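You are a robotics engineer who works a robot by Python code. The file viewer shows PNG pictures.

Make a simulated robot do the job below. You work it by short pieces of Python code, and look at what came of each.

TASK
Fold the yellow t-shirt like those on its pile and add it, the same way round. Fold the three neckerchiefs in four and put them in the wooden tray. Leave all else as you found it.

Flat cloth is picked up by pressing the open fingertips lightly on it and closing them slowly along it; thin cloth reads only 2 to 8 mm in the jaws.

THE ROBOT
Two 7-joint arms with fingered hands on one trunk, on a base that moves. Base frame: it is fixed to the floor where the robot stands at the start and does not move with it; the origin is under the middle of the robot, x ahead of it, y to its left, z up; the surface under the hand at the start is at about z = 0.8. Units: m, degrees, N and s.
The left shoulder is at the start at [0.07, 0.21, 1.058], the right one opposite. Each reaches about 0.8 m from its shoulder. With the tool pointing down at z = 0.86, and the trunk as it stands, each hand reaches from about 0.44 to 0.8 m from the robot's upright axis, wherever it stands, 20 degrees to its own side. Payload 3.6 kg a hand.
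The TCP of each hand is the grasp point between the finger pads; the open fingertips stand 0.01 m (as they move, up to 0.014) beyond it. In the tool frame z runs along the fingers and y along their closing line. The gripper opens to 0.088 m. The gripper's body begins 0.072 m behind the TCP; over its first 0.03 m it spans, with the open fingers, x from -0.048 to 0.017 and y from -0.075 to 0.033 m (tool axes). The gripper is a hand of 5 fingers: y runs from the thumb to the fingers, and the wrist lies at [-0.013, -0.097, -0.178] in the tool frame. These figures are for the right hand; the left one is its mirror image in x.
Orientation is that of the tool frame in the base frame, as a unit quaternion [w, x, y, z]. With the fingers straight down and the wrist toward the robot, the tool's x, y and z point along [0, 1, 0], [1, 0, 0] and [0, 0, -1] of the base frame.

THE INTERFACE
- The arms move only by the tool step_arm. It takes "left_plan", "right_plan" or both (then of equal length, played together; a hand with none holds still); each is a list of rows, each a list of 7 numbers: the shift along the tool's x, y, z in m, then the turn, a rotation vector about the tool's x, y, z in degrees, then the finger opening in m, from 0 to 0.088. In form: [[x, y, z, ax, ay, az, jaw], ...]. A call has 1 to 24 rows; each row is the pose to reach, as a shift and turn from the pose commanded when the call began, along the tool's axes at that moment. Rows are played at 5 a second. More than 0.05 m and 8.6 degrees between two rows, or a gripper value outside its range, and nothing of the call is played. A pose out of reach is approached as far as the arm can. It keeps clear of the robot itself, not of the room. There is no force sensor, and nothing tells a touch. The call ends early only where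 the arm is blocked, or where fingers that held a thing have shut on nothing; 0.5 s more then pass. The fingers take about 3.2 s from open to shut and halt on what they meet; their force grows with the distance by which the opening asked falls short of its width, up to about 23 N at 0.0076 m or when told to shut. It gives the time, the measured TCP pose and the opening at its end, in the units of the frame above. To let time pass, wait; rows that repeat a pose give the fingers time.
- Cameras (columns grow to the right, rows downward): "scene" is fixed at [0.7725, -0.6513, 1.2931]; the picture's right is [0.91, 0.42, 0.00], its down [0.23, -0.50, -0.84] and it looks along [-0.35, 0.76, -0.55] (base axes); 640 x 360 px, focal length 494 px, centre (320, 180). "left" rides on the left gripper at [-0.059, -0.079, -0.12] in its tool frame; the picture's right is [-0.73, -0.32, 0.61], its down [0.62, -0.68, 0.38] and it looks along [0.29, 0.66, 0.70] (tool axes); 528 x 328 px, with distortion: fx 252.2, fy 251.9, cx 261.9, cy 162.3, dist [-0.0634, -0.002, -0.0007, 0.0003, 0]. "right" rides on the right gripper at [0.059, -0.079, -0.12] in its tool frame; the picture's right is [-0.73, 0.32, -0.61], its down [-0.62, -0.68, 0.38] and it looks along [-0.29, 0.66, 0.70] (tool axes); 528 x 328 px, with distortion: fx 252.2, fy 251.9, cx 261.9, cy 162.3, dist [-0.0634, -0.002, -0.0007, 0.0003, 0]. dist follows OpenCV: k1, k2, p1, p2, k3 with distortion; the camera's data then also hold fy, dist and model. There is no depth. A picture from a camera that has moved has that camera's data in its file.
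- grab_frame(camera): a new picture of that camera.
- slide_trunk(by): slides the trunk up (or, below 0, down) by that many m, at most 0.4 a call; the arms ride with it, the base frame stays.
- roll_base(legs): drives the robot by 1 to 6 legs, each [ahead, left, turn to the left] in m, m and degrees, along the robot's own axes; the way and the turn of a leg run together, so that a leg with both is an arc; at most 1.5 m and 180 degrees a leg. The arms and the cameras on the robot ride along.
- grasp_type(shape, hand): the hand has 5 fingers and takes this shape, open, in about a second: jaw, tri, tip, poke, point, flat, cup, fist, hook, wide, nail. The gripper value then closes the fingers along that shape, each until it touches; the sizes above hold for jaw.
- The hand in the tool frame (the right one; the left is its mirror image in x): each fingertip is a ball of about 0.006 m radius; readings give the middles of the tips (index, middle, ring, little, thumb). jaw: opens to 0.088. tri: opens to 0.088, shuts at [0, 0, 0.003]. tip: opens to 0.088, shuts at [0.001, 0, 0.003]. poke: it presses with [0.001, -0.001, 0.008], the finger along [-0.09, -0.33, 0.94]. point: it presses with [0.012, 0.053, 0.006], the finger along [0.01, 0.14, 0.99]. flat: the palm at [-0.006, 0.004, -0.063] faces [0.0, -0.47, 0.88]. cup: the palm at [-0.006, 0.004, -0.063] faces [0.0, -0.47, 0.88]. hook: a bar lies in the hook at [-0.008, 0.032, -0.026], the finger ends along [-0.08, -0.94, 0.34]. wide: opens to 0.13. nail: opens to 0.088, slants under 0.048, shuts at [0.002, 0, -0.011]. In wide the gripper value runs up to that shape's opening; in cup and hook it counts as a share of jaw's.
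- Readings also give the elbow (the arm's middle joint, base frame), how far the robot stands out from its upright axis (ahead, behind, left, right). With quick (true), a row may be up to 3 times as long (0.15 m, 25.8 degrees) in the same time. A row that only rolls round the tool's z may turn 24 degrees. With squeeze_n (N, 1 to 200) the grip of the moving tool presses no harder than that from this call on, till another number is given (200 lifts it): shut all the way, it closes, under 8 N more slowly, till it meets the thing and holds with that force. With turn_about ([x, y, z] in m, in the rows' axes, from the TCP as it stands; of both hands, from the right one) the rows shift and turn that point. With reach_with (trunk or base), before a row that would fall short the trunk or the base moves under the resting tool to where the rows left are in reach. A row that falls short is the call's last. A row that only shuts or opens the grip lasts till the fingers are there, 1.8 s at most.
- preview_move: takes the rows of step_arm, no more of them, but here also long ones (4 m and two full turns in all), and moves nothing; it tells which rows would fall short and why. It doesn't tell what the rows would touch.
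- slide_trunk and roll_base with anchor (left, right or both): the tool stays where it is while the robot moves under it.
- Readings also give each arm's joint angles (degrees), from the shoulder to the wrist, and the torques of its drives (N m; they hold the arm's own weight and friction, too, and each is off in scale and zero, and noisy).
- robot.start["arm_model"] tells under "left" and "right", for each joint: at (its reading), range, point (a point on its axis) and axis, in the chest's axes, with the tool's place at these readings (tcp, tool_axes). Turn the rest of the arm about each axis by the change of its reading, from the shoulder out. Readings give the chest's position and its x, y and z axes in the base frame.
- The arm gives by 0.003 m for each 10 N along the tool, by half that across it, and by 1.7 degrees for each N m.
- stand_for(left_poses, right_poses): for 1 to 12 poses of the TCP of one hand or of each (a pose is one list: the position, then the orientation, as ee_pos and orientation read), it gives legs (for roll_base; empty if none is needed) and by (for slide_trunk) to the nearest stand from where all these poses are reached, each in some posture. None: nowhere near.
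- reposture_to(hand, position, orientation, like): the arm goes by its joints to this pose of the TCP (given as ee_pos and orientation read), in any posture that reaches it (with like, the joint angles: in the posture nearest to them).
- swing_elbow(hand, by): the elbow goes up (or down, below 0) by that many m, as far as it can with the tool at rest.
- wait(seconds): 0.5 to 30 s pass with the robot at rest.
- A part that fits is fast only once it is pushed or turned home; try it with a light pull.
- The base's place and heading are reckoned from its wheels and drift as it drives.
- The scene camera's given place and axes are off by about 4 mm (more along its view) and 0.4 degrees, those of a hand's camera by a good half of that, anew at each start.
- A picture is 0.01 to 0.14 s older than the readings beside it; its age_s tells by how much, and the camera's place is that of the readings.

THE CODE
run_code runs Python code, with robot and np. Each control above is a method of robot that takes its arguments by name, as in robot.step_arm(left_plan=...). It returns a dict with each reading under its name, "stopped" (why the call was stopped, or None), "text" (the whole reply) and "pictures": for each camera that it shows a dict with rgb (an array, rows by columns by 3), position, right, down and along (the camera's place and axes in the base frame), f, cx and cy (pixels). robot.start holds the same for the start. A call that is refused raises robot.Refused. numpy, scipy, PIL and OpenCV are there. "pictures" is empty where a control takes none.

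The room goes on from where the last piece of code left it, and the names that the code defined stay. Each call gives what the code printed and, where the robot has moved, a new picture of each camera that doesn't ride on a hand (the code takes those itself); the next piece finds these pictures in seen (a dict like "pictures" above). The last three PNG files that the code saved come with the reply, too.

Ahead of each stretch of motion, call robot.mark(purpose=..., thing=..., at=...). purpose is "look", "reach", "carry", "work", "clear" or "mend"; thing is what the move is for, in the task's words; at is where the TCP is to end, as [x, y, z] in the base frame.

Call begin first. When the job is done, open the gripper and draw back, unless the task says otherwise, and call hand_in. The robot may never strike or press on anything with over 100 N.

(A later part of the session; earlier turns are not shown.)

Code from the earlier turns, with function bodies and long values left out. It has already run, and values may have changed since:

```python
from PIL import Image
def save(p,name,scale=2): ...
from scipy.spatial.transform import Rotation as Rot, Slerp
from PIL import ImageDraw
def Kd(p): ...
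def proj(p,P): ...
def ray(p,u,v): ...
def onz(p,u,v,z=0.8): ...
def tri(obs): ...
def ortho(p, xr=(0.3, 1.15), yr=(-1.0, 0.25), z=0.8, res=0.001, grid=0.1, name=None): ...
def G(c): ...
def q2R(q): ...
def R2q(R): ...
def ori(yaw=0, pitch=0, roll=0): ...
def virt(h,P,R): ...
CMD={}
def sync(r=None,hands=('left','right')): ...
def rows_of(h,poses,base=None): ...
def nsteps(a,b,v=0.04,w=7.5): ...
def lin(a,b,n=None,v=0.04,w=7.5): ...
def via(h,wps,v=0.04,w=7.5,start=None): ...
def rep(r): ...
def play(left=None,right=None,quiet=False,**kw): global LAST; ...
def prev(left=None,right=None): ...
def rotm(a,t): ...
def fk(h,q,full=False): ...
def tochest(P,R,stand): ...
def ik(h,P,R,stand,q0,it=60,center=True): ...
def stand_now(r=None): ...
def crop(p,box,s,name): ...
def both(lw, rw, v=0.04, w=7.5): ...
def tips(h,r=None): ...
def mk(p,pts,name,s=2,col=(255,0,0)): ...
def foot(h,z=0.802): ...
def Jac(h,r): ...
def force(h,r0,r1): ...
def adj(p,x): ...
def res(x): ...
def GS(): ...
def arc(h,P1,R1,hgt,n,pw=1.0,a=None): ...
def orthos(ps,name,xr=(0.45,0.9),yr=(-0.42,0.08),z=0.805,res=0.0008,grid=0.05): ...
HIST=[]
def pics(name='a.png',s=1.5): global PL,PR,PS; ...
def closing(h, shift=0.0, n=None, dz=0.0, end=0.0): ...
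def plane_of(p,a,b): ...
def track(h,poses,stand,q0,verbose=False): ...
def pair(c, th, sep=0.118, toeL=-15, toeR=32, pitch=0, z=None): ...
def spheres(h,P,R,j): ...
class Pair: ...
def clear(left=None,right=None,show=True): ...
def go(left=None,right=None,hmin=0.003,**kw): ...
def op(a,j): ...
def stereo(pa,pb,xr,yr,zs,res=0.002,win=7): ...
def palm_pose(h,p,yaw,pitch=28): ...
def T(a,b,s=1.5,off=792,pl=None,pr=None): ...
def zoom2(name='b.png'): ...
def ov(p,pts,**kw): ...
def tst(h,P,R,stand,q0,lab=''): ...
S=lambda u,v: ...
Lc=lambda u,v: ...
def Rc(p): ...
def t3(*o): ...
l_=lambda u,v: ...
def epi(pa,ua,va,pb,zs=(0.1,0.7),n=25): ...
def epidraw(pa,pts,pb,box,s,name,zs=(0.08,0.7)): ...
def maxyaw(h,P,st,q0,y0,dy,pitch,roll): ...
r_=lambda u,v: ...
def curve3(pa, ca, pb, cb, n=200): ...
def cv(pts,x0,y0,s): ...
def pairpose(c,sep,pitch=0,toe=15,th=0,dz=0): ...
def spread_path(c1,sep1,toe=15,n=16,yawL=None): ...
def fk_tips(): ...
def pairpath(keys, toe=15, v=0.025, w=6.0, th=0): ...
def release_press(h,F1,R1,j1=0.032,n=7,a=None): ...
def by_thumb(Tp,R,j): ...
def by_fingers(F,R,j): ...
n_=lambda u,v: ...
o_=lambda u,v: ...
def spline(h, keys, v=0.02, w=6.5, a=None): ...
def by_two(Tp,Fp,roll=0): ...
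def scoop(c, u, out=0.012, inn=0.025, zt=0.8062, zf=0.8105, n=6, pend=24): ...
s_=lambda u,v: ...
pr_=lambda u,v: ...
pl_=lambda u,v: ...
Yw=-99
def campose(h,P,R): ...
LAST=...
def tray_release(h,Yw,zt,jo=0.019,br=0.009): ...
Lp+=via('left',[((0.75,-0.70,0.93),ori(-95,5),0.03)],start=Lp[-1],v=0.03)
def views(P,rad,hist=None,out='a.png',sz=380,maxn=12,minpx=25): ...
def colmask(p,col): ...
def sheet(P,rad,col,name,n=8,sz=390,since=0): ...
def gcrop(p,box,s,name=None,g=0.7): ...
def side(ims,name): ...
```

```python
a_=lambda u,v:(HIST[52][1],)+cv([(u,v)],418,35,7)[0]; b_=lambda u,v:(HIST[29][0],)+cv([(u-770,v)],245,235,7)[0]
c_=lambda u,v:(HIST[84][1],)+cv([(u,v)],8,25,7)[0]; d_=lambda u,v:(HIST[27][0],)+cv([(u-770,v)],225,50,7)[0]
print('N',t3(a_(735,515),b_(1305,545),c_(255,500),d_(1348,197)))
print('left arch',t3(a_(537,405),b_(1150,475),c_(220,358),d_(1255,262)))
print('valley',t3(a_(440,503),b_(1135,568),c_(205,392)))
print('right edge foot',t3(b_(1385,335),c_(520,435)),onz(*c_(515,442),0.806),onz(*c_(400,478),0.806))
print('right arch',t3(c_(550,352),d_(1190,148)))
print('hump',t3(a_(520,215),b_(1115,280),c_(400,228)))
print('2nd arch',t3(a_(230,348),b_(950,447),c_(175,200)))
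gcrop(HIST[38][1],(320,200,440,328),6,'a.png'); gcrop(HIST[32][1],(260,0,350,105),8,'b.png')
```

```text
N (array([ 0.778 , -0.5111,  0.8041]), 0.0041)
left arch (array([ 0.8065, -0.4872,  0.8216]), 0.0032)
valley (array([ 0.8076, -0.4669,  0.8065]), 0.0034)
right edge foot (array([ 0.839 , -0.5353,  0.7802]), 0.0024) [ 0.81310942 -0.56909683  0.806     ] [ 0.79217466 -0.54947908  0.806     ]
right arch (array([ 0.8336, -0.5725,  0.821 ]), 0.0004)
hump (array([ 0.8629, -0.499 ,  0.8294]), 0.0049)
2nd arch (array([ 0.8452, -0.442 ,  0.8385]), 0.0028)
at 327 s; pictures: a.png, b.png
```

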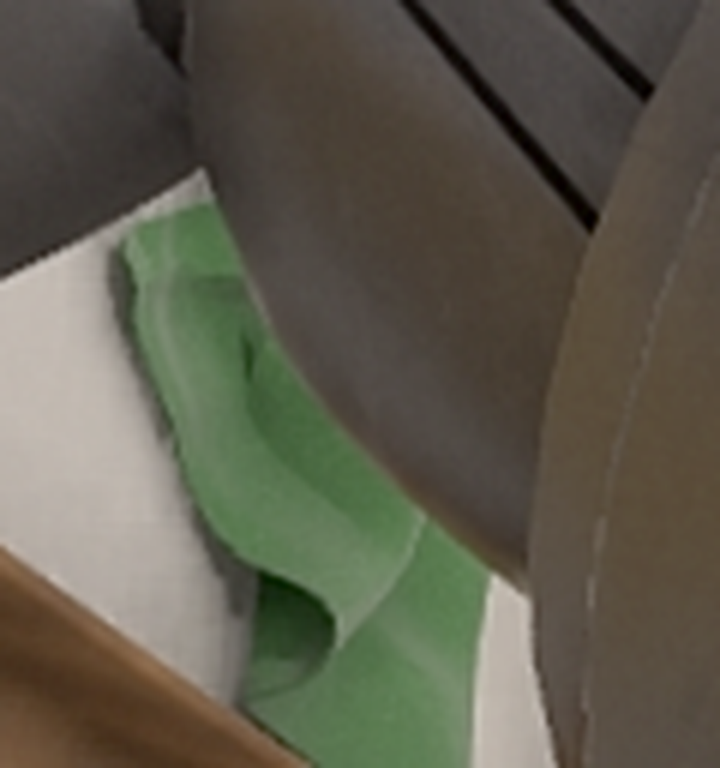

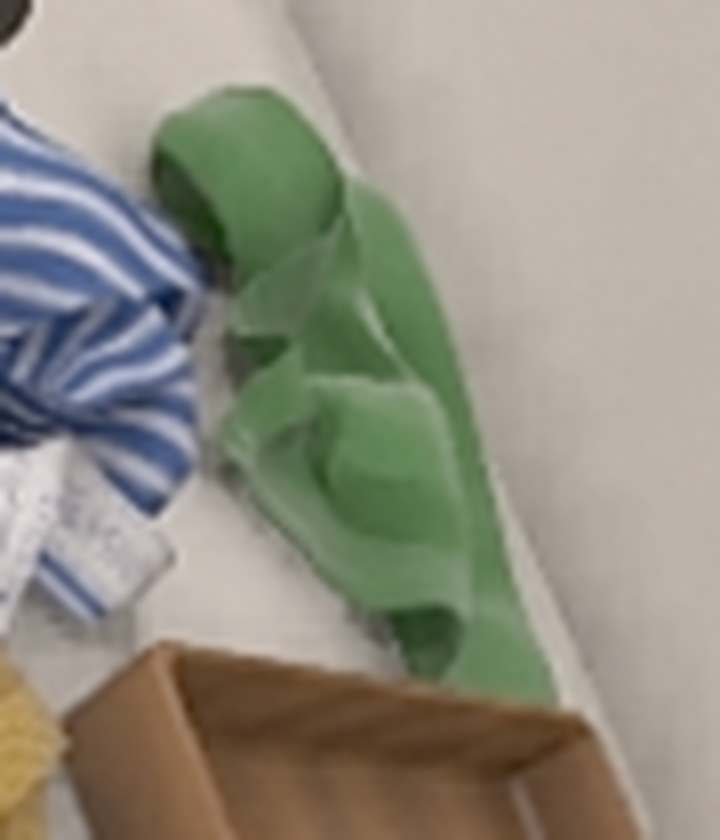

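```python
st=stand_now()
for by in (-0.25,-0.32):
  for yaw in (-30,-45):
    tst('right',(0.812,-0.49,0.815),ori(yaw,25),(0.16,by,0,st[3]),LAST['right_joint angles'],'by%.2f yaw%d'%(by,yaw))
pts=[[0.778,-0.511,0.804],[0.8065,-0.487,0.822]]
for P,R in [((0.75,-0.28,0.93),ori(-95,5)),((0.73,-0.24,0.93),ori(-50,5,-15)),((0.68,-0.22,0.96),ori(-35,0,-30)),((0.66,-0.20,0.98),ori(-25,0,-45))]:
    print((proj(campose('left',P,R),pts)*1.5).round().tolist(),clear([(np.array(P),R,0.04)],[(np.array([0.79,-0.475,0.83]),ori(-35,25),0.04)],False))
print((proj(campose('right',(0.785,-0.47,0.835),ori(-35,25)),pts)*1.5+[792,0]).round().tolist())
```

```text
by-0.25 yaw-30 right [ 0.812 -0.49   0.815] [ 69.  39. -86.  90.  10. -79.  95.] e0.000 a0.0 m2
by-0.25 yaw-45 right [ 0.812 -0.49   0.815] [  95.   24. -127.   82.   39.  -81.  123.] e0.000 a0.0 m0
by-0.32 yaw-30 right [ 0.812 -0.49   0.815] [  85.   27. -110.   87.   23.  -81.  111.] e0.000 a0.0 m0
by-0.32 yaw-45 right [ 0.812 -0.49   0.815] [  98.   10. -133.   77.   50.  -81.  128.] e0.000 a0.0 m0
[[383.0, 213.0], [360.0, 236.0]] (np.float64(0.020045289142980354), np.float64(0.16275243838405878), np.float64(0.13907599796081188))
[[495.0, 133.0], [460.0, 138.0]] (np.float64(0.061263310990875314), np.float64(0.11302228283792194), np.float64(0.14878070851448602))
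[[494.0, 157.0], [463.0, 150.0]] (np.float64(0.08904995183646058), np.float64(0.09642347833402275), np.float64(0.14878070851448602))
[[493.0, 207.0], [468.0, 192.0]] (np.float64(0.10912327310365147), np.float64(0.07880212259219847), np.float64(0.14878070851448602))
[[1189.0, 371.0], [1161.0, 299.0]]
at 327 s; pictures: none, as the robot has not moved
```

```python
for bx in (0.06,0.11):
 for by in (-0.22,-0.3):
  for cz in (1.0827,1.16):
   for yaw,p in ((-35,15),(-35,28)):
    tst('right',(0.812,-0.49,0.815),ori(yaw,p),(bx,by,0,cz),LAST['right_joint angles'],'bx%.2f by%.2f cz%.2f p%d'%(bx,by,cz,p))
```

```text
bx0.06 by-0.22 cz1.08 p15 right [ 0.812 -0.49   0.815] [ 74.  20. -79.  44.  25. -61.  75.] e0.000 a0.0 m20
bx0.06 by-0.22 cz1.08 p28 right [ 0.812 -0.49   0.815] [ 65.  21. -69.  53.   0. -63.  83.] e0.000 a0.0 m18
bx0.06 by-0.22 cz1.16 p15 right [ 0.812 -0.49   0.815] [ 67.  10. -71.  24.  15. -48.  75.] e0.000 a0.0 m22
bx0.06 by-0.22 cz1.16 p28 right [ 0.812 -0.49   0.815] [ 59.  13. -65.  35. -11. -52.  90.] e0.000 a0.0 m29
bx0.06 by-0.30 cz1.08 p15 right [ 0.812 -0.49   0.815] [ 75.  10. -82.  39.  25. -65.  80.] e0.000 a0.0 m16
bx0.06 by-0.30 cz1.08 p28 right [ 0.812 -0.49   0.815] [ 66.  11. -72.  47.  -1. -68.  87.] e0.000 a0.0 m13
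bx0.06 by-0.30 cz1.16 p15 right [ 0.812 -0.49   0.815] [ 68.  -2. -73.  14.  14. -49.  79.] e0.003 a0.2 m12
bx0.06 by-0.30 cz1.16 p28 right [ 0.812 -0.49   0.815] [ 62.   1. -69.  24. -11. -54.  94.] e0.000 a0.0 m22
bx0.11 by-0.22 cz1.08 p15 right [ 0.812 -0.49   0.815] [ 77.  32. -92.  68.  30. -69.  88.] e0.000 a0.0 m12
bx0.11 by-0.22 cz1.08 p28 right [ 0.812 -0.49   0.815] [ 62.  32. -73.  73.   2. -74.  88.] e0.000 a0.0 m7
bx0.11 by-0.22 cz1.16 p15 right [ 0.812 -0.49   0.815] [ 62.  27. -77.  58.  15. -64.  85.] e0.000 a0.0 m17
bx0.11 by-0.22 cz1.16 p28 right [ 0.812 -0.49   0.815] [ 49.  23. -58.  62. -14. -65.  86.] e0.000 a0.0 m16
bx0.11 by-0.30 cz1.08 p15 right [ 0.812 -0.49   0.815] [ 82.  22. -99.  65.  34. -73.  95.] e0.000 a0.0 m8
bx0.11 by-0.30 cz1.08 p28 right [ 0.812 -0.49   0.815] [ 69.  22. -84.  70.   6. -80.  95.] e0.000 a0.0 m1
bx0.11 by-0.30 cz1.16 p15 right [ 0.812 -0.49   0.815] [ 65.  17. -82.  55.  16. -69.  90.] e0.000 a0.0 m12
bx0.11 by-0.30 cz1.16 p28 right [ 0.812 -0.49   0.815] [ 49.  12. -56.  58. -20. -70.  86.] e0.000 a0.0 m11
at 327 s; pictures: none, as the robot has not moved
```

```python
robot.mark(purpose='reach',thing='green neckerchief',at=[0.81,-0.49,0.815])
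r=robot.slide_trunk(by=0.075)
r=robot.roll_base(legs=[[-0.072,0.472,0.5]]); LAST=r; sync(); rep(r)
pics('c.png')
L,Rr=both([((0.68,-0.225,0.965),ori(-45,0,-20),0.04)],[((0.765,-0.457,0.885),ori(-35,22),0.04)],w=7)
prev(L,Rr); clear(L,Rr)
```

```text
left [ 0.6798 -0.2306  1.0048] err [0. 0. 0.] ang 0.0 jaw 0.0297 elbow [0.46, 0.049, 1.17] q [92.6, 18.0, -91.4, 58.2, -51.7, 67.5, 118.8]
right [ 0.5237 -0.4833  1.0251] err [0. 0. 0.] ang 0.0 jaw 0.0395 elbow [0.18, -0.743, 1.159] q [87.4, 90.1, -84.1, 128.8, 89.0, -47.4, 57.7]
t 332.1 stopped None base [0.0859, -0.2283, -0.9] chest [0.0895, -0.2261, 1.1573]
every row is in reach
left fingertips at the last pose, as now bent (base frame): [[0.691, -0.244, 0.964], [0.701, -0.235, 0.959], [0.711, -0.225, 0.957], [0.723, -0.215, 0.962], [0.664, -0.21, 0.963]]
right fingertips at the last pose, as now bent (base frame): [[0.788, -0.468, 0.892], [0.78, -0.48, 0.892], [0.772, -0.491, 0.894], [0.763, -0.5, 0.904], [0.746, -0.445, 0.872]]
clear: hands 0.047 (row 7) poles 0.105 (row 2) wall 0.172
at 332 s; pictures: scene, c.png
```

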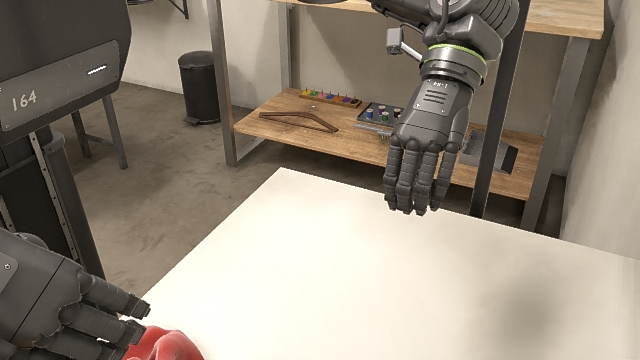

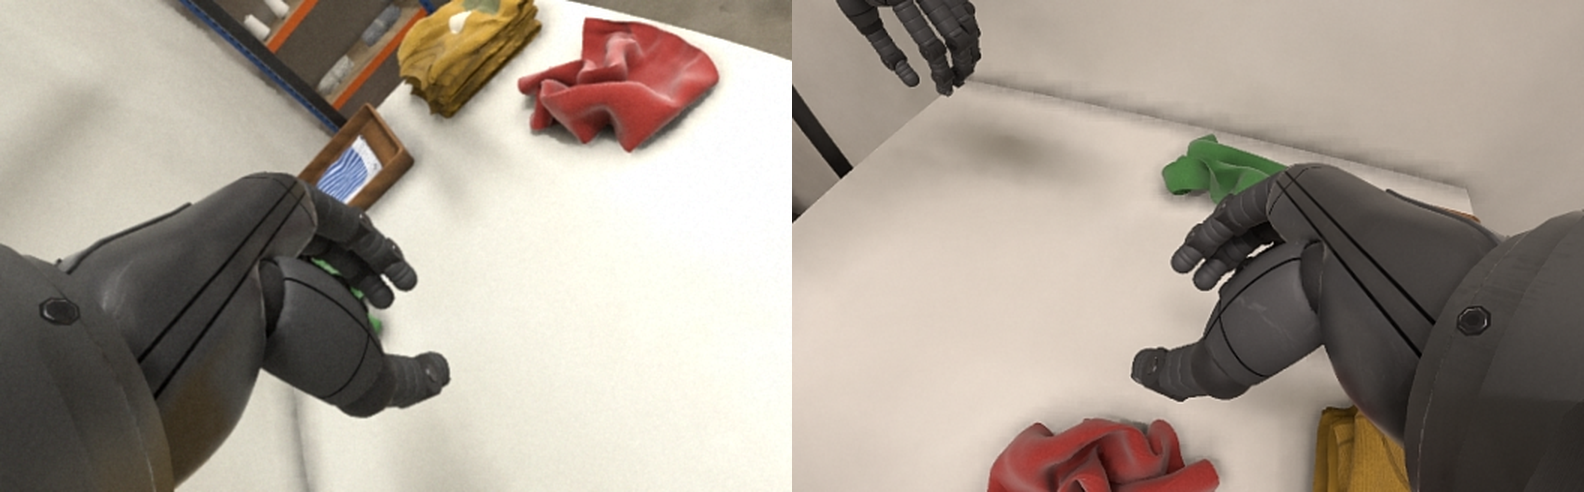

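```python
L,Rr=both([((0.70,-0.225,0.96),ori(-48,0,-20),0.04)],[((0.742,-0.465,0.875),ori(-35,22),0.036)],w=7)
r=go(L,Rr); pics('c.png'); side([gcrop(PL,(230,30,400,170),4.6),gcrop(PR,(170,110,330,270),4.6)],'a.png')
```

```text
clear: hands 0.070 (row 7) poles 0.102 (row 4) wall 0.197
left [ 0.7007 -0.2248  0.9598] err [ 0.7  0.2 -0.2] ang 0.4 jaw 0.0395 elbow [0.454, 0.071, 1.169] q [93.5, 22.1, -103.5, 65.3, -54.7, 45.8, 168.4]
right [ 0.7422 -0.4649  0.8749] err [ 0.2  0.1 -0.1] ang 0.3 jaw 0.0364 elbow [0.412, -0.591, 1.09] q [76.0, 34.9, -97.2, 86.2, 18.6, -80.2, 102.5]
t 334.7 stopped None base [0.0859, -0.2282, -0.9] chest [0.0909, -0.2256, 1.158]
at 335 s; pictures: scene, c.png, a.png
```

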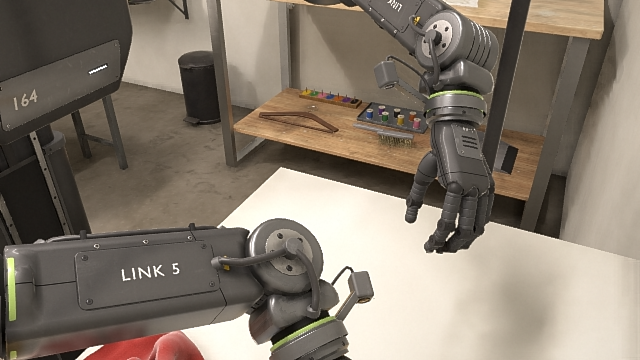

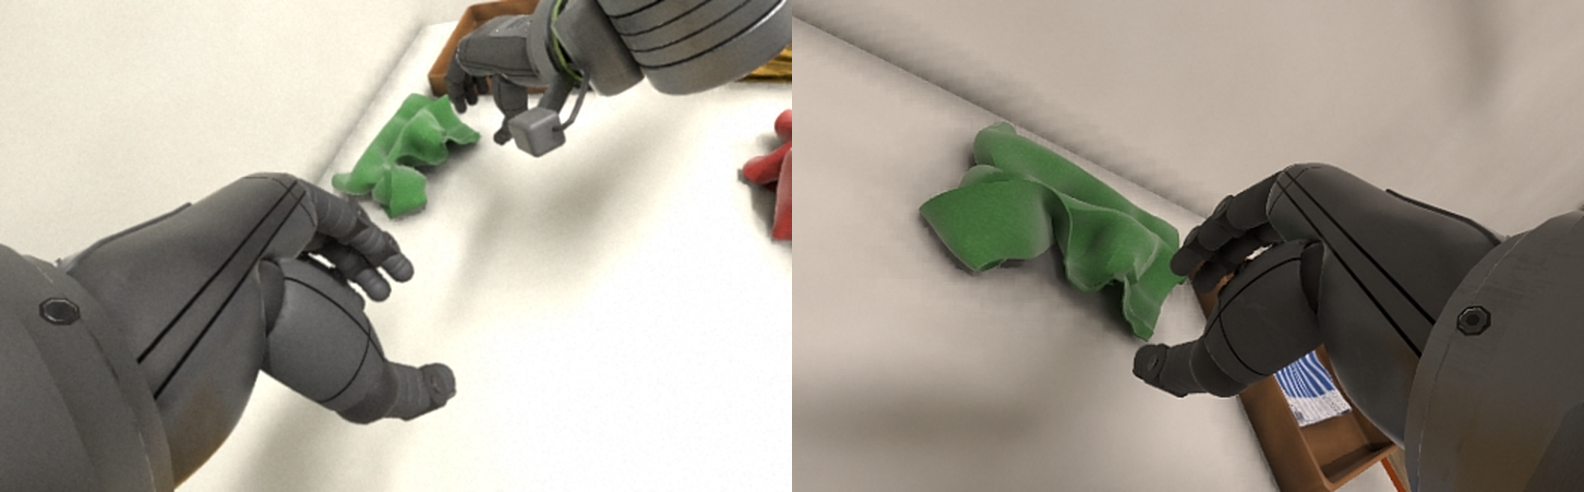

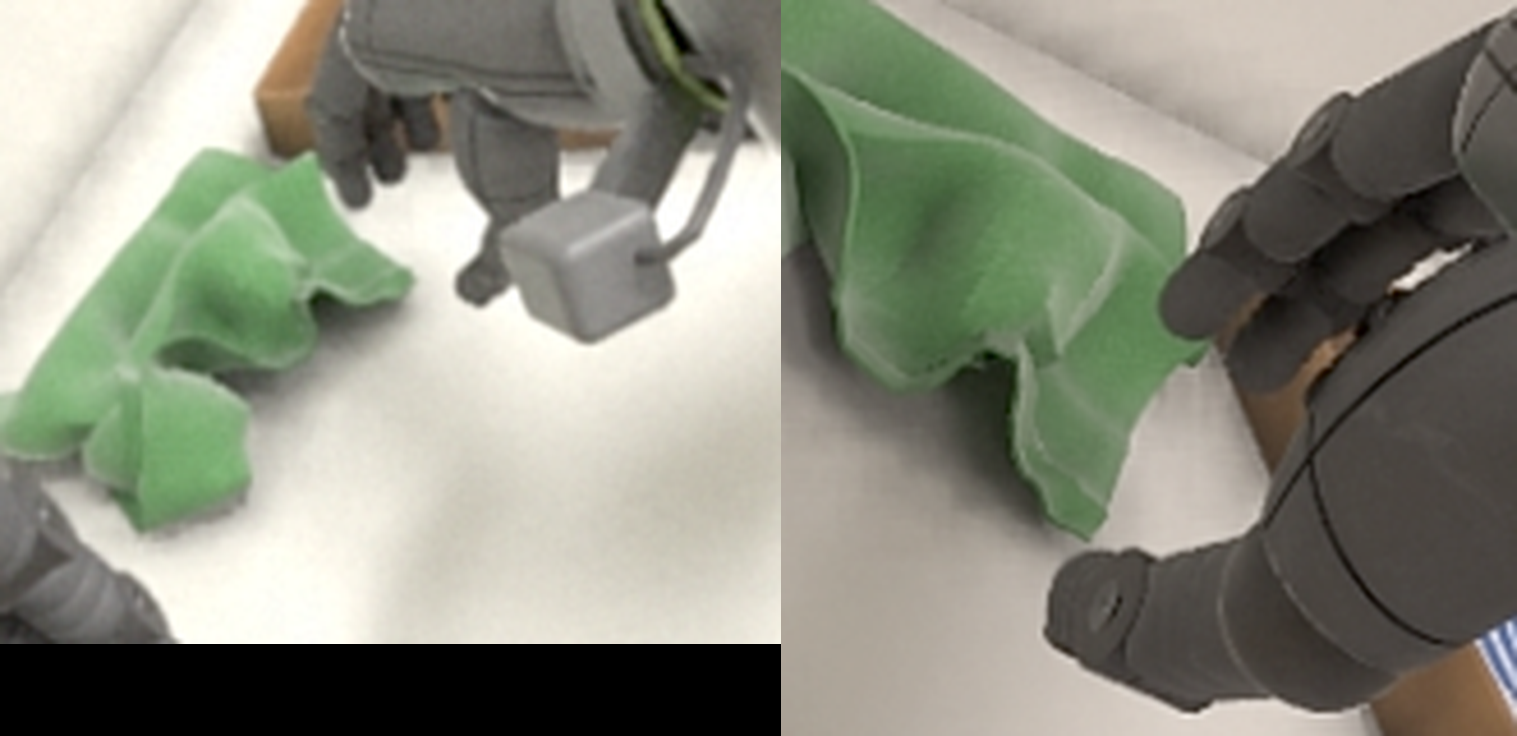

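```python
l_=lambda u,v:(PL,)+cv([(u,v)],230,30,4.6)[0]; r_=lambda u,v:(PR,)+cv([(u-782,v)],170,110,4.6)[0]
print('N',t3(l_(413,278),r_(1090,540)))
eL=[l_(*p)[1:] for p in [(413,280),(400,297),(375,303),(350,300),(325,290),(310,287),(307,305),(315,335),(305,358),(275,367)]]
eR=[r_(*p)[1:] for p in [(1090,540),(1050,512),(1020,460),(1013,410),(1015,360)]]
for o in curve3(PR,eR,PL,eL[:7]): print('edge',o)
eR2=[r_(*p)[1:] for p in [(985,350),(950,375),(905,388),(850,350)]]
for o in curve3(PR,eR2,PL,eL[5:]): print('edge2',o)
print('ridge in',t3(l_(310,265),r_(1040,335)),t3(l_(245,200),r_(1115,215)))
print(tips('right').round(3))
```

```text
N (array([ 0.7661, -0.5111,  0.8153]), 0.0028)
edge (array([ 1.7164, -2.3083, -0.7211]), 0.0026, 166)
edge (array([ 0.8921, -0.7071,  0.6348]), 0.0, 119)
edge (array([ 0.825 , -0.5623,  0.7608]), 0.0, 125)
edge (array([ 0.8232, -0.5405,  0.7831]), 0.0005, 166)
edge (array([ 0.8001, -0.4962,  0.8242]), 0.0031, 166)
edge2 (array([ 0.7928, -0.4805,  0.8348]), 0.0009, 0)
edge2 (array([ 0.7991, -0.4866,  0.8199]), 0.0, 50)
edge2 (array([ 0.792 , -0.4725,  0.8224]), 0.0, 85)
edge2 (array([ 0.7755, -0.4405,  0.8484]), 0.0, 98)
ridge in (array([ 0.7939, -0.4884,  0.8398]), 0.0022) (array([ 0.8251, -0.514 ,  0.8492]), 0.0018)
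[[ 0.765 -0.474  0.881]
 [ 0.757 -0.486  0.881]
 [ 0.748 -0.497  0.885]
 [ 0.738 -0.506  0.894]
 [ 0.724 -0.452  0.863]]
at 335 s; pictures: none, as the robot has not moved
```

```python
print('N',t3(r_(1090,540),c_(255,500)),onz(*r_(1090,540),0.804))
print('apex',t3(r_(1015,355),c_(220,358)))
print('ridge',t3(r_(1040,335),c_(295,362)))
print('hump',t3(r_(1115,215),c_(400,228)),t3(r_(1115,215),c_(450,250)))
eC=[c_(*p)[1:] for p in [(255,500),(248,455),(235,405),(220,358)]]
for o in curve3(PR,eR,HIST[84][1],eC): print('edge',o)
print('valley',onz(*r_(905,388),0.805),onz(*r_(850,350),0.805))
print('right edge',onz(*r_(1130,430),0.805),onz(*r_(1175,365),0.805))
print('tray corner',t3(l_(262,97),(HIST[84][1],(968-792)/1.5,97/1.5)))
```

```text
N (array([ 0.7715, -0.5227,  0.8092]), 0.0001) [ 0.77466253 -0.52873505  0.804     ]
apex (array([ 0.8003, -0.497 ,  0.8279]), 0.0001)
ridge (array([ 0.81  , -0.5105,  0.8237]), 0.0011)
hump (array([ 0.8403, -0.5308,  0.8428]), 0.0031) (array([ 0.846 , -0.5385,  0.8364]), 0.0013)
edge (array([ 0.7715, -0.5227,  0.8092]), 0.0001, 0)
edge (array([ 0.778 , -0.5148,  0.8081]), 0.0, 25)
edge (array([ 0.7871, -0.5066,  0.8122]), 0.0, 81)
edge (array([ 0.7939, -0.5015,  0.8191]), 0.0, 135)
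edge (array([ 0.7997, -0.4974,  0.8272]), 0.0, 194)
valley [ 0.80633986 -0.48834095  0.805     ] [ 0.81347006 -0.47684958  0.805     ]
right edge [ 0.80543902 -0.55460694  0.805     ] [ 0.83059063 -0.58432966  0.805     ]
tray corner (array([ 0.8637, -0.6205,  0.8271]), 0.0039)
at 335 s; pictures: none, as the robot has not moved
```

```python
def scoop2(c,yaw,out,inn,zt,zf0,zf1,n=6,tin=None):
    u=np.array([np.cos(np.radians(yaw)),np.sin(np.radians(yaw))]); c=np.array(c,float); P=lambda s,z:[*(c+u*s),z]; o=[]
    sE=np.sqrt(max(0.0125**2-(zf1-zt)**2,1e-6)); f1=inn if tin is None else tin+sE
    for t in np.arange(0,n+1)/n:
        o.append(by_two(P(-out+(f1-sE+out)*t,zt),P(inn+(f1-inn)*t,zf0+(zf1-zf0)*t**1.3)))
    o[-1]=(o[-1][0],o[-1][1],0.0); return o
sc=scoop2((0.7905,-0.504),-42,0.012,0.022,0.8068,0.825,0.8135)
for p,R,j in sc: print(p.round(4),np.degrees(np.arcsin(R.apply([0,1,0])[2])).round(1),round(j,4))
u=sc[0][1].apply([0,0,1])
ap=via('right',[(sc[0][0]-u*0.02,sc[0][1],sc[0][2],0.022),(sc[0][0],None,None,0.007)])
prev(None,ap+sc[1:])
r=go(None,ap); pics('c.png'); side([gcrop(PL,(230,30,400,170),4.6),gcrop(PR,(170,110,330,270),4.6)],'a.png')
```

```text
[ 0.7931 -0.5063  0.8188] 28.2 0.0261
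[ 0.7945 -0.5076  0.8182] 29.6 0.0221
[ 0.7959 -0.5088  0.8174] 30.5 0.0179
[ 0.7973 -0.5101  0.8164] 31.3 0.0136
[ 0.7987 -0.5114  0.8153] 31.9 0.0091
[ 0.8002 -0.5127  0.8142] 32.3 0.0046
[ 0.8016 -0.514   0.8129] 32.4 0.0
every row is in reach
right fingertips at the last pose, as now bent (base frame): [[0.821, -0.526, 0.823], [0.812, -0.536, 0.823], [0.802, -0.546, 0.826], [0.79, -0.553, 0.835], [0.787, -0.502, 0.797]]
clear: hands 0.071 (row 0) poles 0.104 (row 0) wall 0.154
left [ 0.7002 -0.2243  0.9603] err [0.2 0.7 0.3] ang 0.4 jaw 0.0395 elbow [0.454, 0.071, 1.169] q [93.5, 22.2, -103.5, 65.3, -54.7, 45.8, 168.4]
right [ 0.7931 -0.5063  0.8195] err [0.  0.  0.7] ang 0.1 jaw 0.0248 elbow [0.425, -0.537, 1.052] q [69.3, 24.0, -97.6, 58.1, 11.0, -70.7, 107.6]
t 336.5 stopped None base [0.0859, -0.2282, -0.9] chest [0.0902, -0.2252, 1.1581]
at 337 s; pictures: scene, c.png, a.png
```

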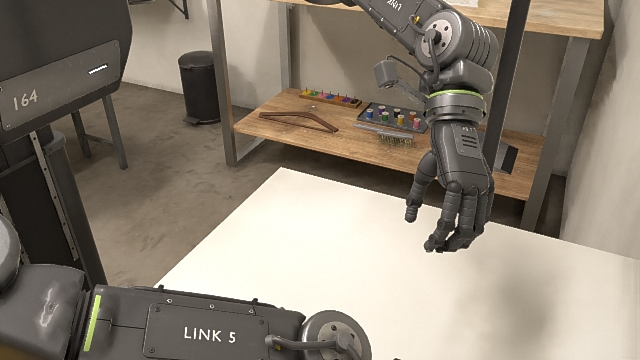

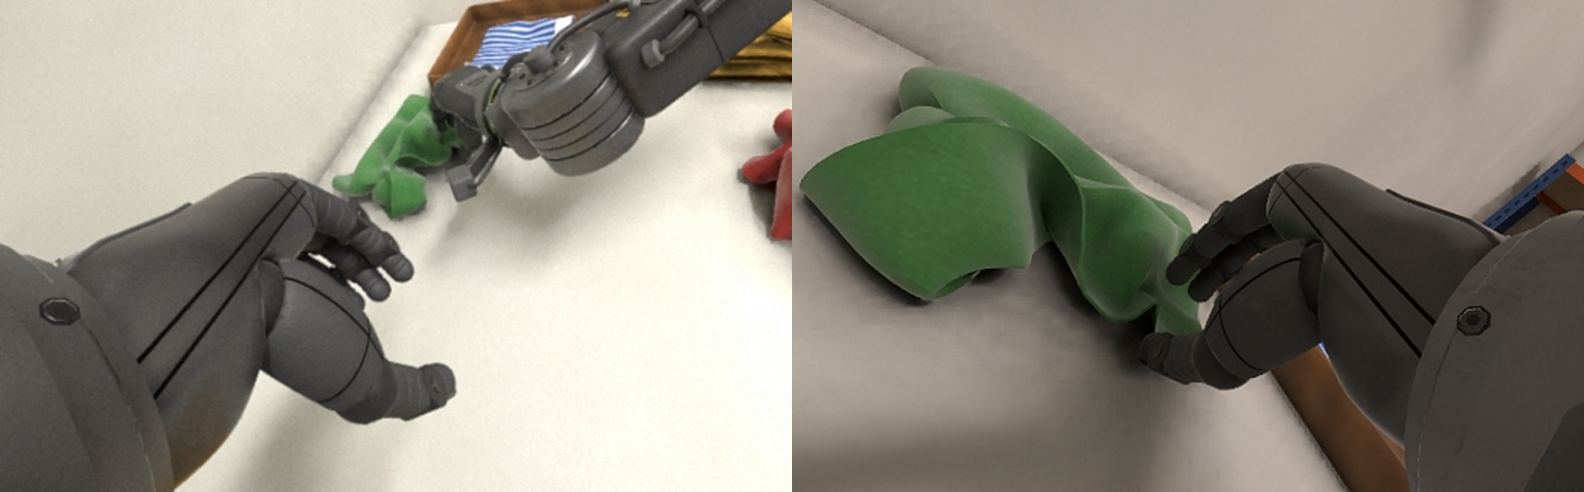

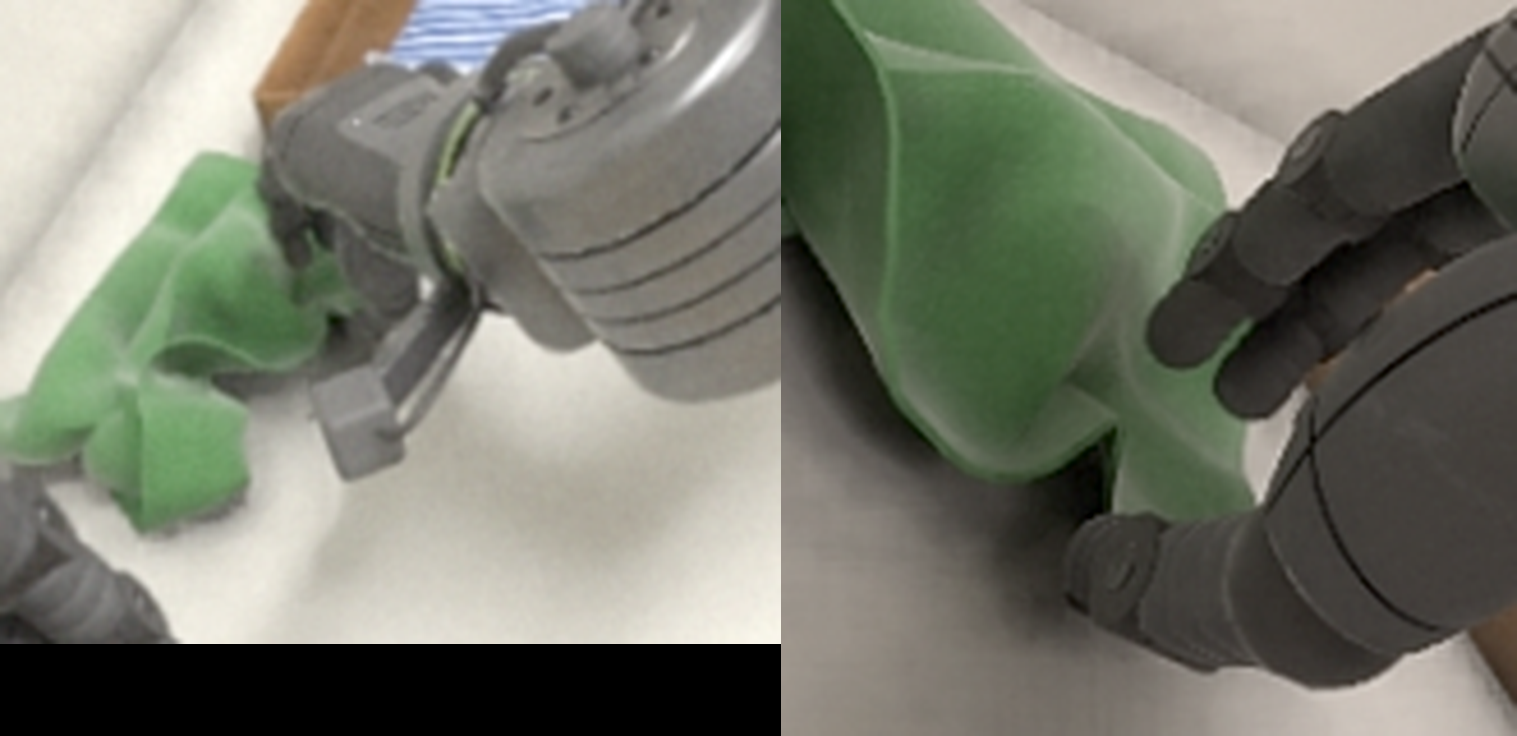

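```python
PRp=HIST[-2][1]; p_=lambda u,v:(PRp,)+cv([(u-782,v)],170,110,4.6)[0]
print('apex',t3(r_(1116,420),p_(1015,355)),t3(r_(1116,420),c_(220,358)))
print('valley',t3(r_(1020,478),p_(905,388)),onz(*r_(1020,478),0.805))
print('right edge',t3(r_(1243,462),p_(1130,430)),onz(*r_(1243,462),0.805))
for o in curve3(PR,[r_(1115,450)[1:],r_(1112,480)[1:],r_(1112,510)[1:]],PRp,[p_(*p)[1:] for p in [(1090,540),(1050,512),(1020,460),(1013,410),(1015,360)]]): print(o)
print(tips('right').round(4))
```

```text
apex (array([ 0.8046, -0.5044,  0.8195]), 0.0026) (array([ 0.7997, -0.4946,  0.8249]), 0.0025)
valley (array([ 0.7883, -0.4692,  0.8252]), 0.001) [ 0.80207603 -0.49639014  0.805     ]
right edge (array([ 0.8029, -0.5499,  0.8089]), 0.0005) [ 0.80666084 -0.55889796  0.805     ]
(array([ 0.8028, -0.5111,  0.8112]), 0.0, 158)
(array([ 0.8016, -0.5156,  0.8057]), 0.0, 137)
(array([ 0.8001, -0.5205,  0.8002]), 0.0, 115)
[[ 0.8106 -0.5141  0.8258]
 [ 0.8014 -0.5248  0.826 ]
 [ 0.7903 -0.535   0.8296]
 [ 0.7793 -0.5424  0.8375]
 [ 0.7819 -0.4958  0.8076]]
at 337 s; pictures: none, as the robot has not moved
```

```python
sc=scoop2((0.7915,-0.503),-42,0.003,0.028,0.8068,0.827,0.8135)
r=go(None,sc+[sc[-1]]); pics('c.png'); side([gcrop(PL,(230,30,400,170),4.6),gcrop(PR,(170,110,330,270),4.6)],'a.png')
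```

```text
clear: hands 0.092 (row 0) poles 0.104 (row 0) wall 0.150
left [ 0.7006 -0.2248  0.96  ] err [0.6 0.2 0. ] ang 0.4 jaw 0.0395 elbow [0.454, 0.071, 1.169] q [93.5, 22.2, -103.5, 65.3, -54.7, 45.8, 168.4]
right [ 0.8072 -0.518   0.8127] err [ 0.1 -1.  -0.2] ang 0.2 jaw 0.0021 elbow [0.427, -0.522, 1.042] q [67.8, 20.9, -98.4, 50.3, 6.5, -67.3, 110.1]
t 339.5 stopped None base [0.0859, -0.2282, -0.9] chest [0.0908, -0.2256, 1.158]
at 340 s; pictures: scene, c.png, a.png
```

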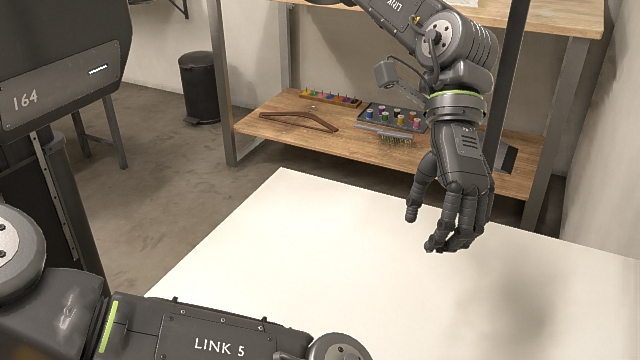

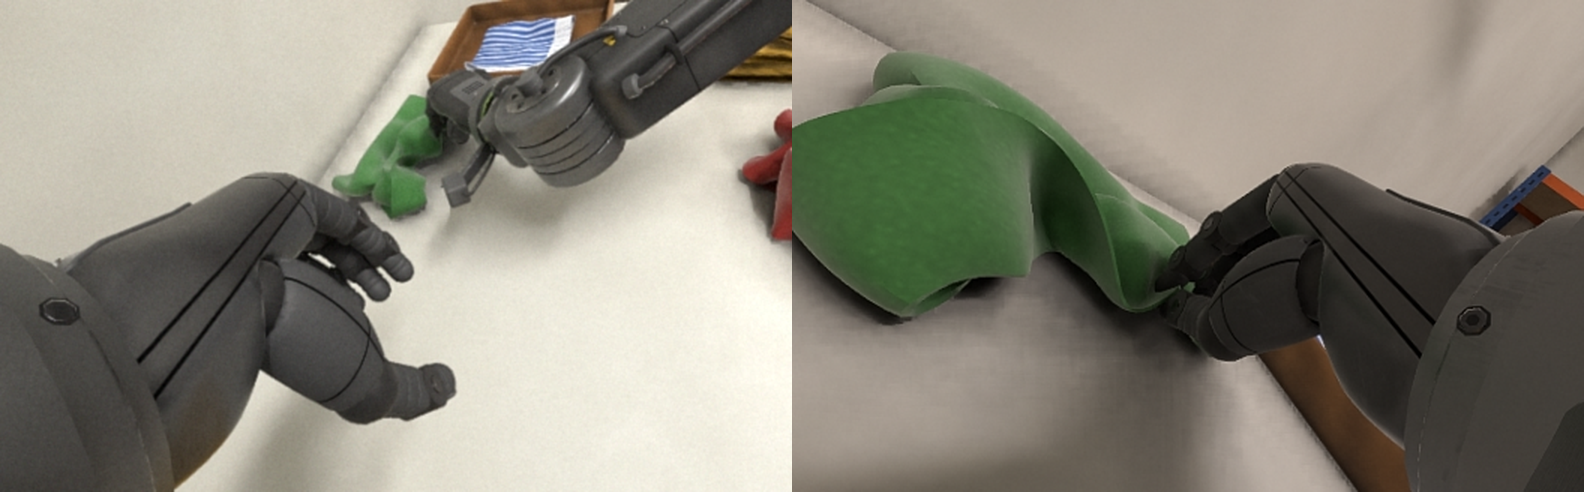

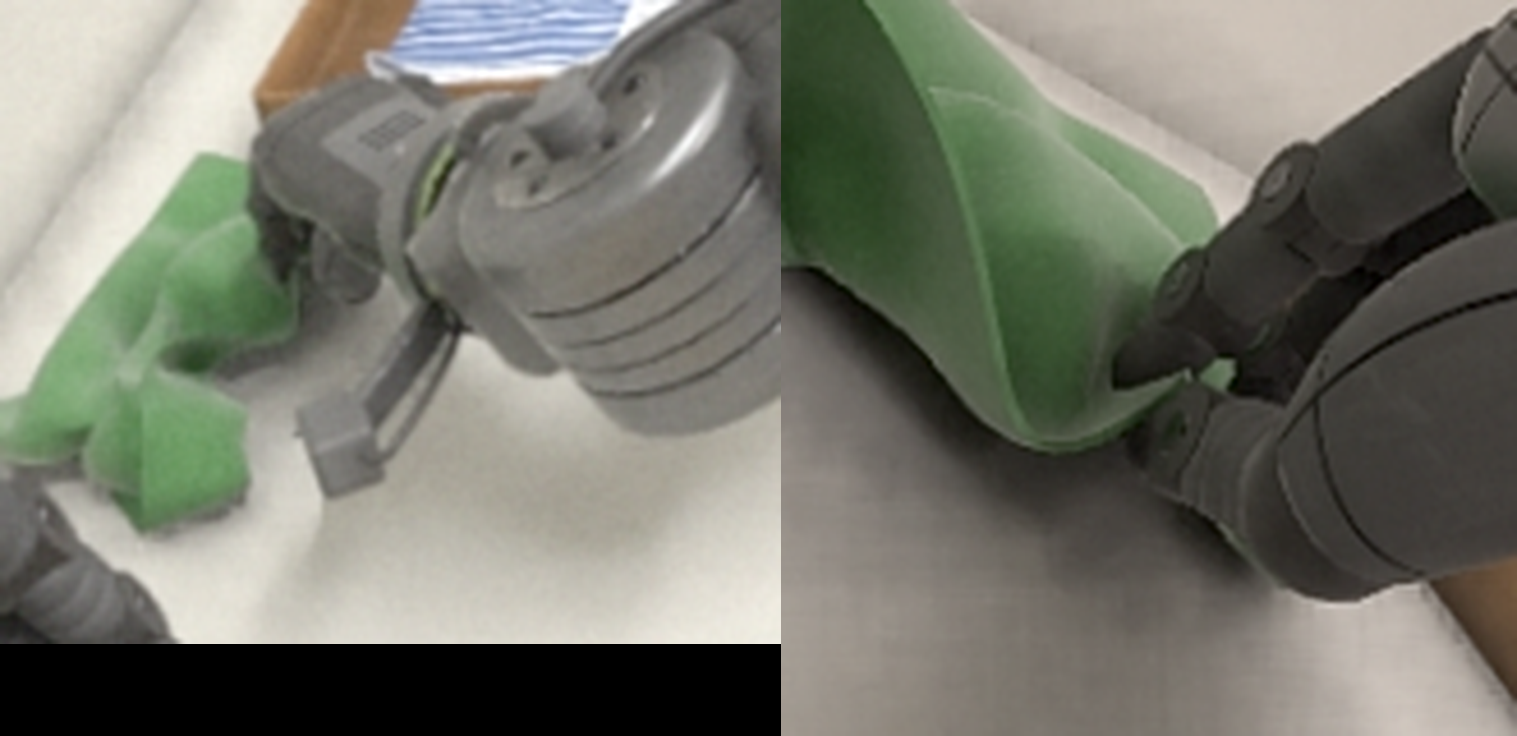

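```python
Lp=via('left',[((0.585,-0.07,1.02),ori(-12,0,-86),0.04)],w=7.5)
prev(Lp,None)
st=stand_now()
qn=tst('left',(0.585,-0.07,1.02),ori(-12,0,-86),st,[27,58,-37,103,142,-34,5])
def fkbase(h,q,st):
    p,r,pts,axs=fk(h,q,True); Rz=Rot.from_euler('z',st[2],degrees=True); o=np.array([st[0],st[1],st[3]])
    return Rz.apply(p)+o,Rz*Rot.from_matrix(r),Rz.apply(pts)+o
q0=np.array(LAST['left_joint angles'])
for t in np.linspace(0,1,9):
    p,R,pts=fkbase('left',q0+(qn-q0)*t,st); print(p.round(3),pts[-1].round(3),np.round(clear([(p,R,0.04)],None,False),3))
for yaw,roll in ((10,-10),(10,-35),(60,-10),(60,-30),(120,-10)):
    tst('right',(0.60,-0.29,1.18),ori(yaw,0,roll),st,[120,40,-106,119,77,-66,69],'yaw%d roll%d'%(yaw,roll))
```

```text
every row is in reach
left fingertips at the last pose, as now bent (base frame): [[0.61, -0.079, 1.024], [0.61, -0.078, 1.01], [0.611, -0.074, 0.997], [0.615, -0.064, 0.984], [0.559, -0.067, 1.019]]
 left [ 0.585 -0.07   1.02 ] [ 14.  39.  -5. 104. 112. -55.  27.] e0.000 a0.0 m26
[ 0.7   -0.227  0.964] [ 0.699 -0.14   1.085] [0.093 0.105 0.15 ]
[ 0.684 -0.296  1.012] [ 0.683 -0.163  1.077] [0.07  0.103 0.15 ]
[ 0.702 -0.304  1.065] [ 0.677 -0.158  1.076] [0.099 0.109 0.15 ]
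[ 0.737 -0.266  1.087] [ 0.675 -0.132  1.069] [0.138 0.116 0.15 ]
[ 0.761 -0.211  1.07 ] [ 0.67  -0.094  1.053] [0.17  0.118 0.15 ]
[ 0.756 -0.161  1.032] [ 0.656 -0.051  1.033] [0.192 0.106 0.15 ]
[ 0.72  -0.127  1.002] [ 0.631 -0.009  1.017] [0.209 0.09  0.15 ]
[ 0.661 -0.1    0.998] [0.595 0.033 1.011] [0.224 0.09  0.15 ]
[ 0.585 -0.07   1.02 ] [0.551 0.075 1.017] [0.244 0.108 0.15 ]
yaw10 roll-10 right [ 0.6  -0.29  1.18] [ 137.   25. -112.  101.   95.  -72.   59.] e0.000 a0.0 m9
yaw10 roll-35 right [ 0.6  -0.29  1.18] [ 146.    8. -123.   98.   95.  -77.   54.] e0.000 a0.0 m4
yaw60 roll-10 right [ 0.6  -0.29  1.18] [119.  37. -92.  98. 105. -65.   0.] e0.000 a0.0 m16
yaw60 roll-30 right [ 0.6  -0.29  1.18] [124.  37. -96. 110.  85. -63.   9.] e0.000 a0.0 m18
yaw120 roll-10 right [ 0.6  -0.29  1.18] [ 123.   26. -109.   71.  154.  -81.  -83.] e0.000 a0.0 m0
at 340 s; pictures: scene
```

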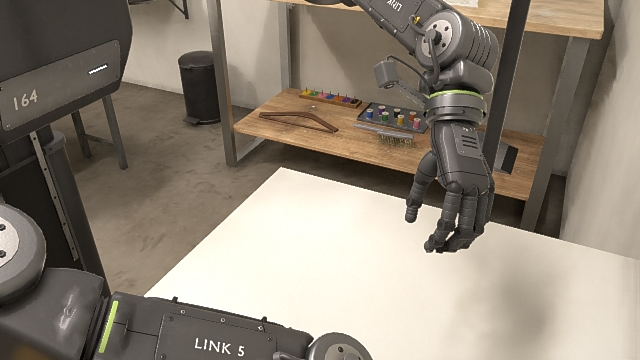

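```python
robot.mark(purpose='carry',thing='green neckerchief',at=[0.60,-0.29,1.18])
g=CMD['right'][0]
Rp=spline('right',[(g,(-42,32.4,0),0),(g+[-0.004,0.004,0.03],(-41,30,0),0),((0.785,-0.485,0.92),(-30,20,0),0),((0.70,-0.40,1.06),(10,6,-10),0),((0.60,-0.29,1.18),(60,0,-25),0)],v=0.03,w=7)
Lp=lin(CMD['left'],(np.array([0.585,-0.07,1.02]),ori(-12,0,-86),0.04),n=14)
print(len(Rp))
r=go(Lp,Rp); r=robot.wait(seconds=2); LAST=r; pics('c.png'); save(PS,'a.png',2)
```

```text
21
clear: hands 0.098 (row 0) poles 0.036 (row 4) wall 0.152
left [ 0.585  -0.0705  1.0199] err [ 0.  -0.5 -0.1] ang 0.2 jaw 0.0395 elbow [0.282, 0.262, 1.108] q [66.6, 70.3, -86.6, 103.9, 9.0, 31.5, 151.2]
right [ 0.6    -0.2908  1.1796] err [-0.  -0.8 -0.4] ang 0.2 jaw 0.0014 elbow [0.385, -0.606, 1.274] q [115.9, 38.2, -86.0, 108.2, 86.2, -69.6, 6.9]
t 345.3 stopped None base [0.0859, -0.2282, -0.9] chest [0.0895, -0.2246, 1.1583]
at 348 s; pictures: scene, c.png, a.png
```

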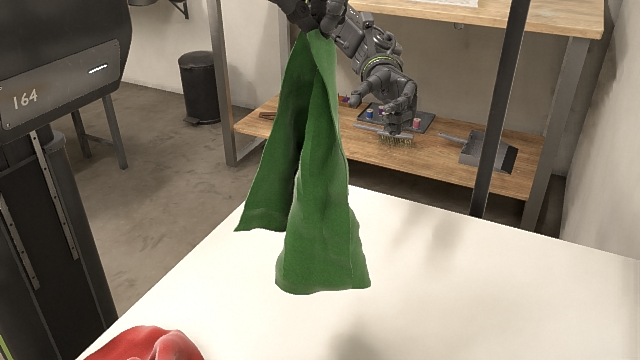

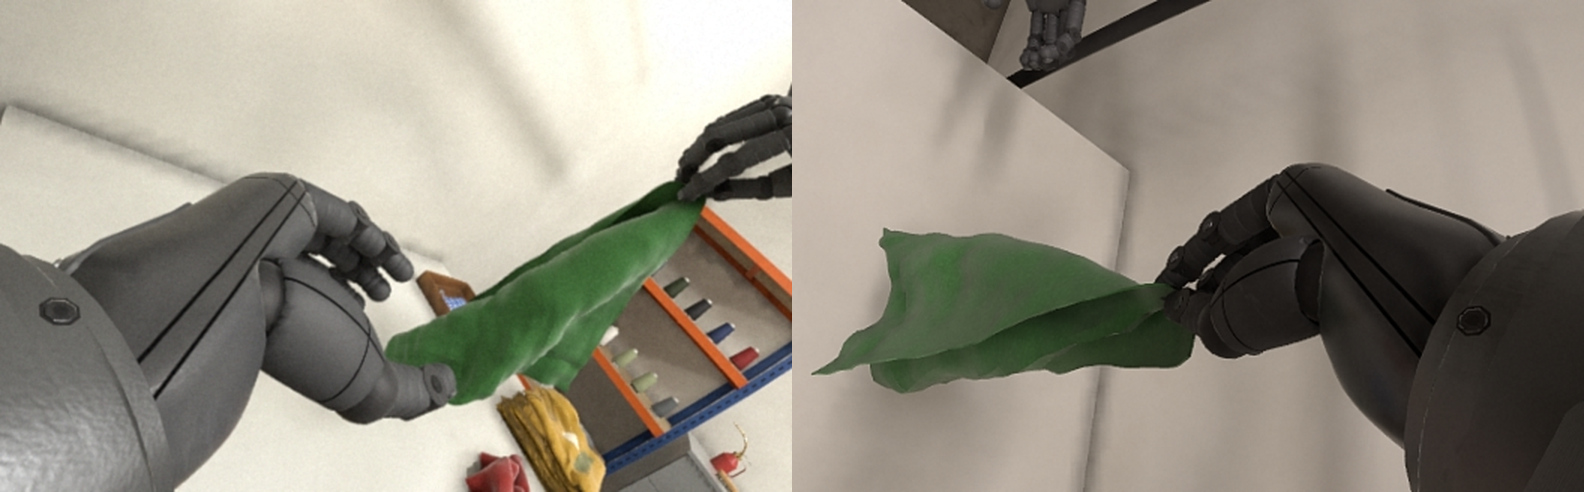

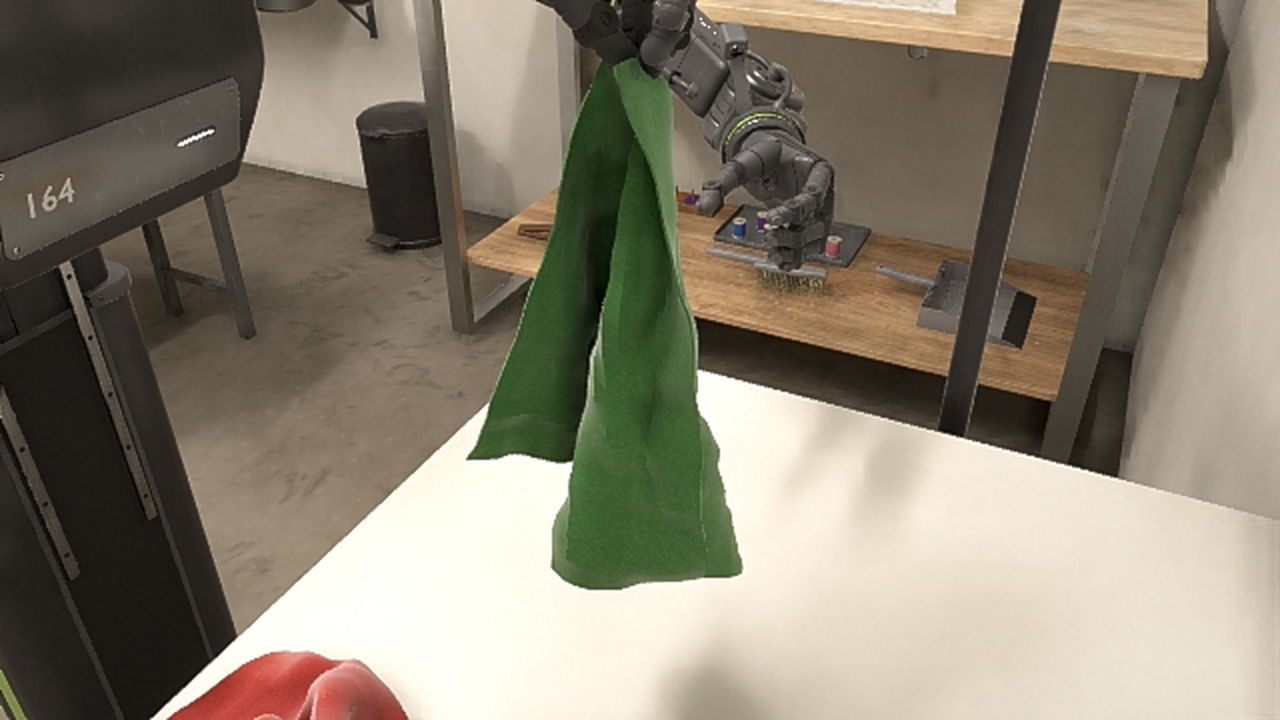

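```python
S2=lambda u,v:(PS,u/2,v/2); pr_=lambda u,v:(PR,(u-792)/1.5,v/1.5); pl_=lambda u,v:(PL,u/1.5,v/1.5)
print('B',t3(S2(468,459),pr_(812,374)),t3(S2(468,459),pl_(568,390)),t3(pl_(568,390),pr_(812,374)))
eS=[S2(*p)[1:] for p in [(603,65),(578,120),(558,200),(535,275),(505,360),(487,420),(468,459)]]
eR=[pr_(*p)[1:] for p in [(1165,287),(1100,298),(1040,313),(980,338),(920,355),(860,365),(812,374)]]
for o in curve3(PS,eS,PR,eR): print('edge',o)
print('fold',t3(pr_(883,232),pl_(388,350)))
print('bottom',t3(S2(570,462),pr_(885,318)))
side([gcrop(PR,(0,130,290,290),3.2),gcrop(PL,(240,100,500,290),2.7)],'a.png'); gcrop(PS,(220,10,390,310),3.2,'b.png')
```

```text
B (array([ 0.5392, -0.337 ,  0.9876]), 0.0008) (array([ 0.5356, -0.3393,  0.9911]), 0.0046) (array([ 0.5347, -0.3354,  0.9954]), 0.0031)
edge (array([ 0.5882, -0.2829,  1.1745]), 0.0, 10)
edge (array([ 0.5789, -0.2889,  1.1513]), 0.0, 42)
edge (array([ 0.5733, -0.2991,  1.1172]), 0.0001, 80)
edge (array([ 0.5669, -0.3111,  1.0841]), 0.0001, 113)
edge (array([ 0.5551, -0.3229,  1.0419]), 0.0001, 152)
edge (array([ 0.5473, -0.3305,  1.0095]), 0.0001, 178)
edge (array([ 0.5392, -0.337 ,  0.9876]), 0.0008, 199)
fold (array([ 0.6087, -0.226 ,  0.9022]), 0.0261)
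bottom (array([ 0.5755, -0.3006,  0.9718]), 0.0)
at 348 s; pictures: a.png, b.png
```

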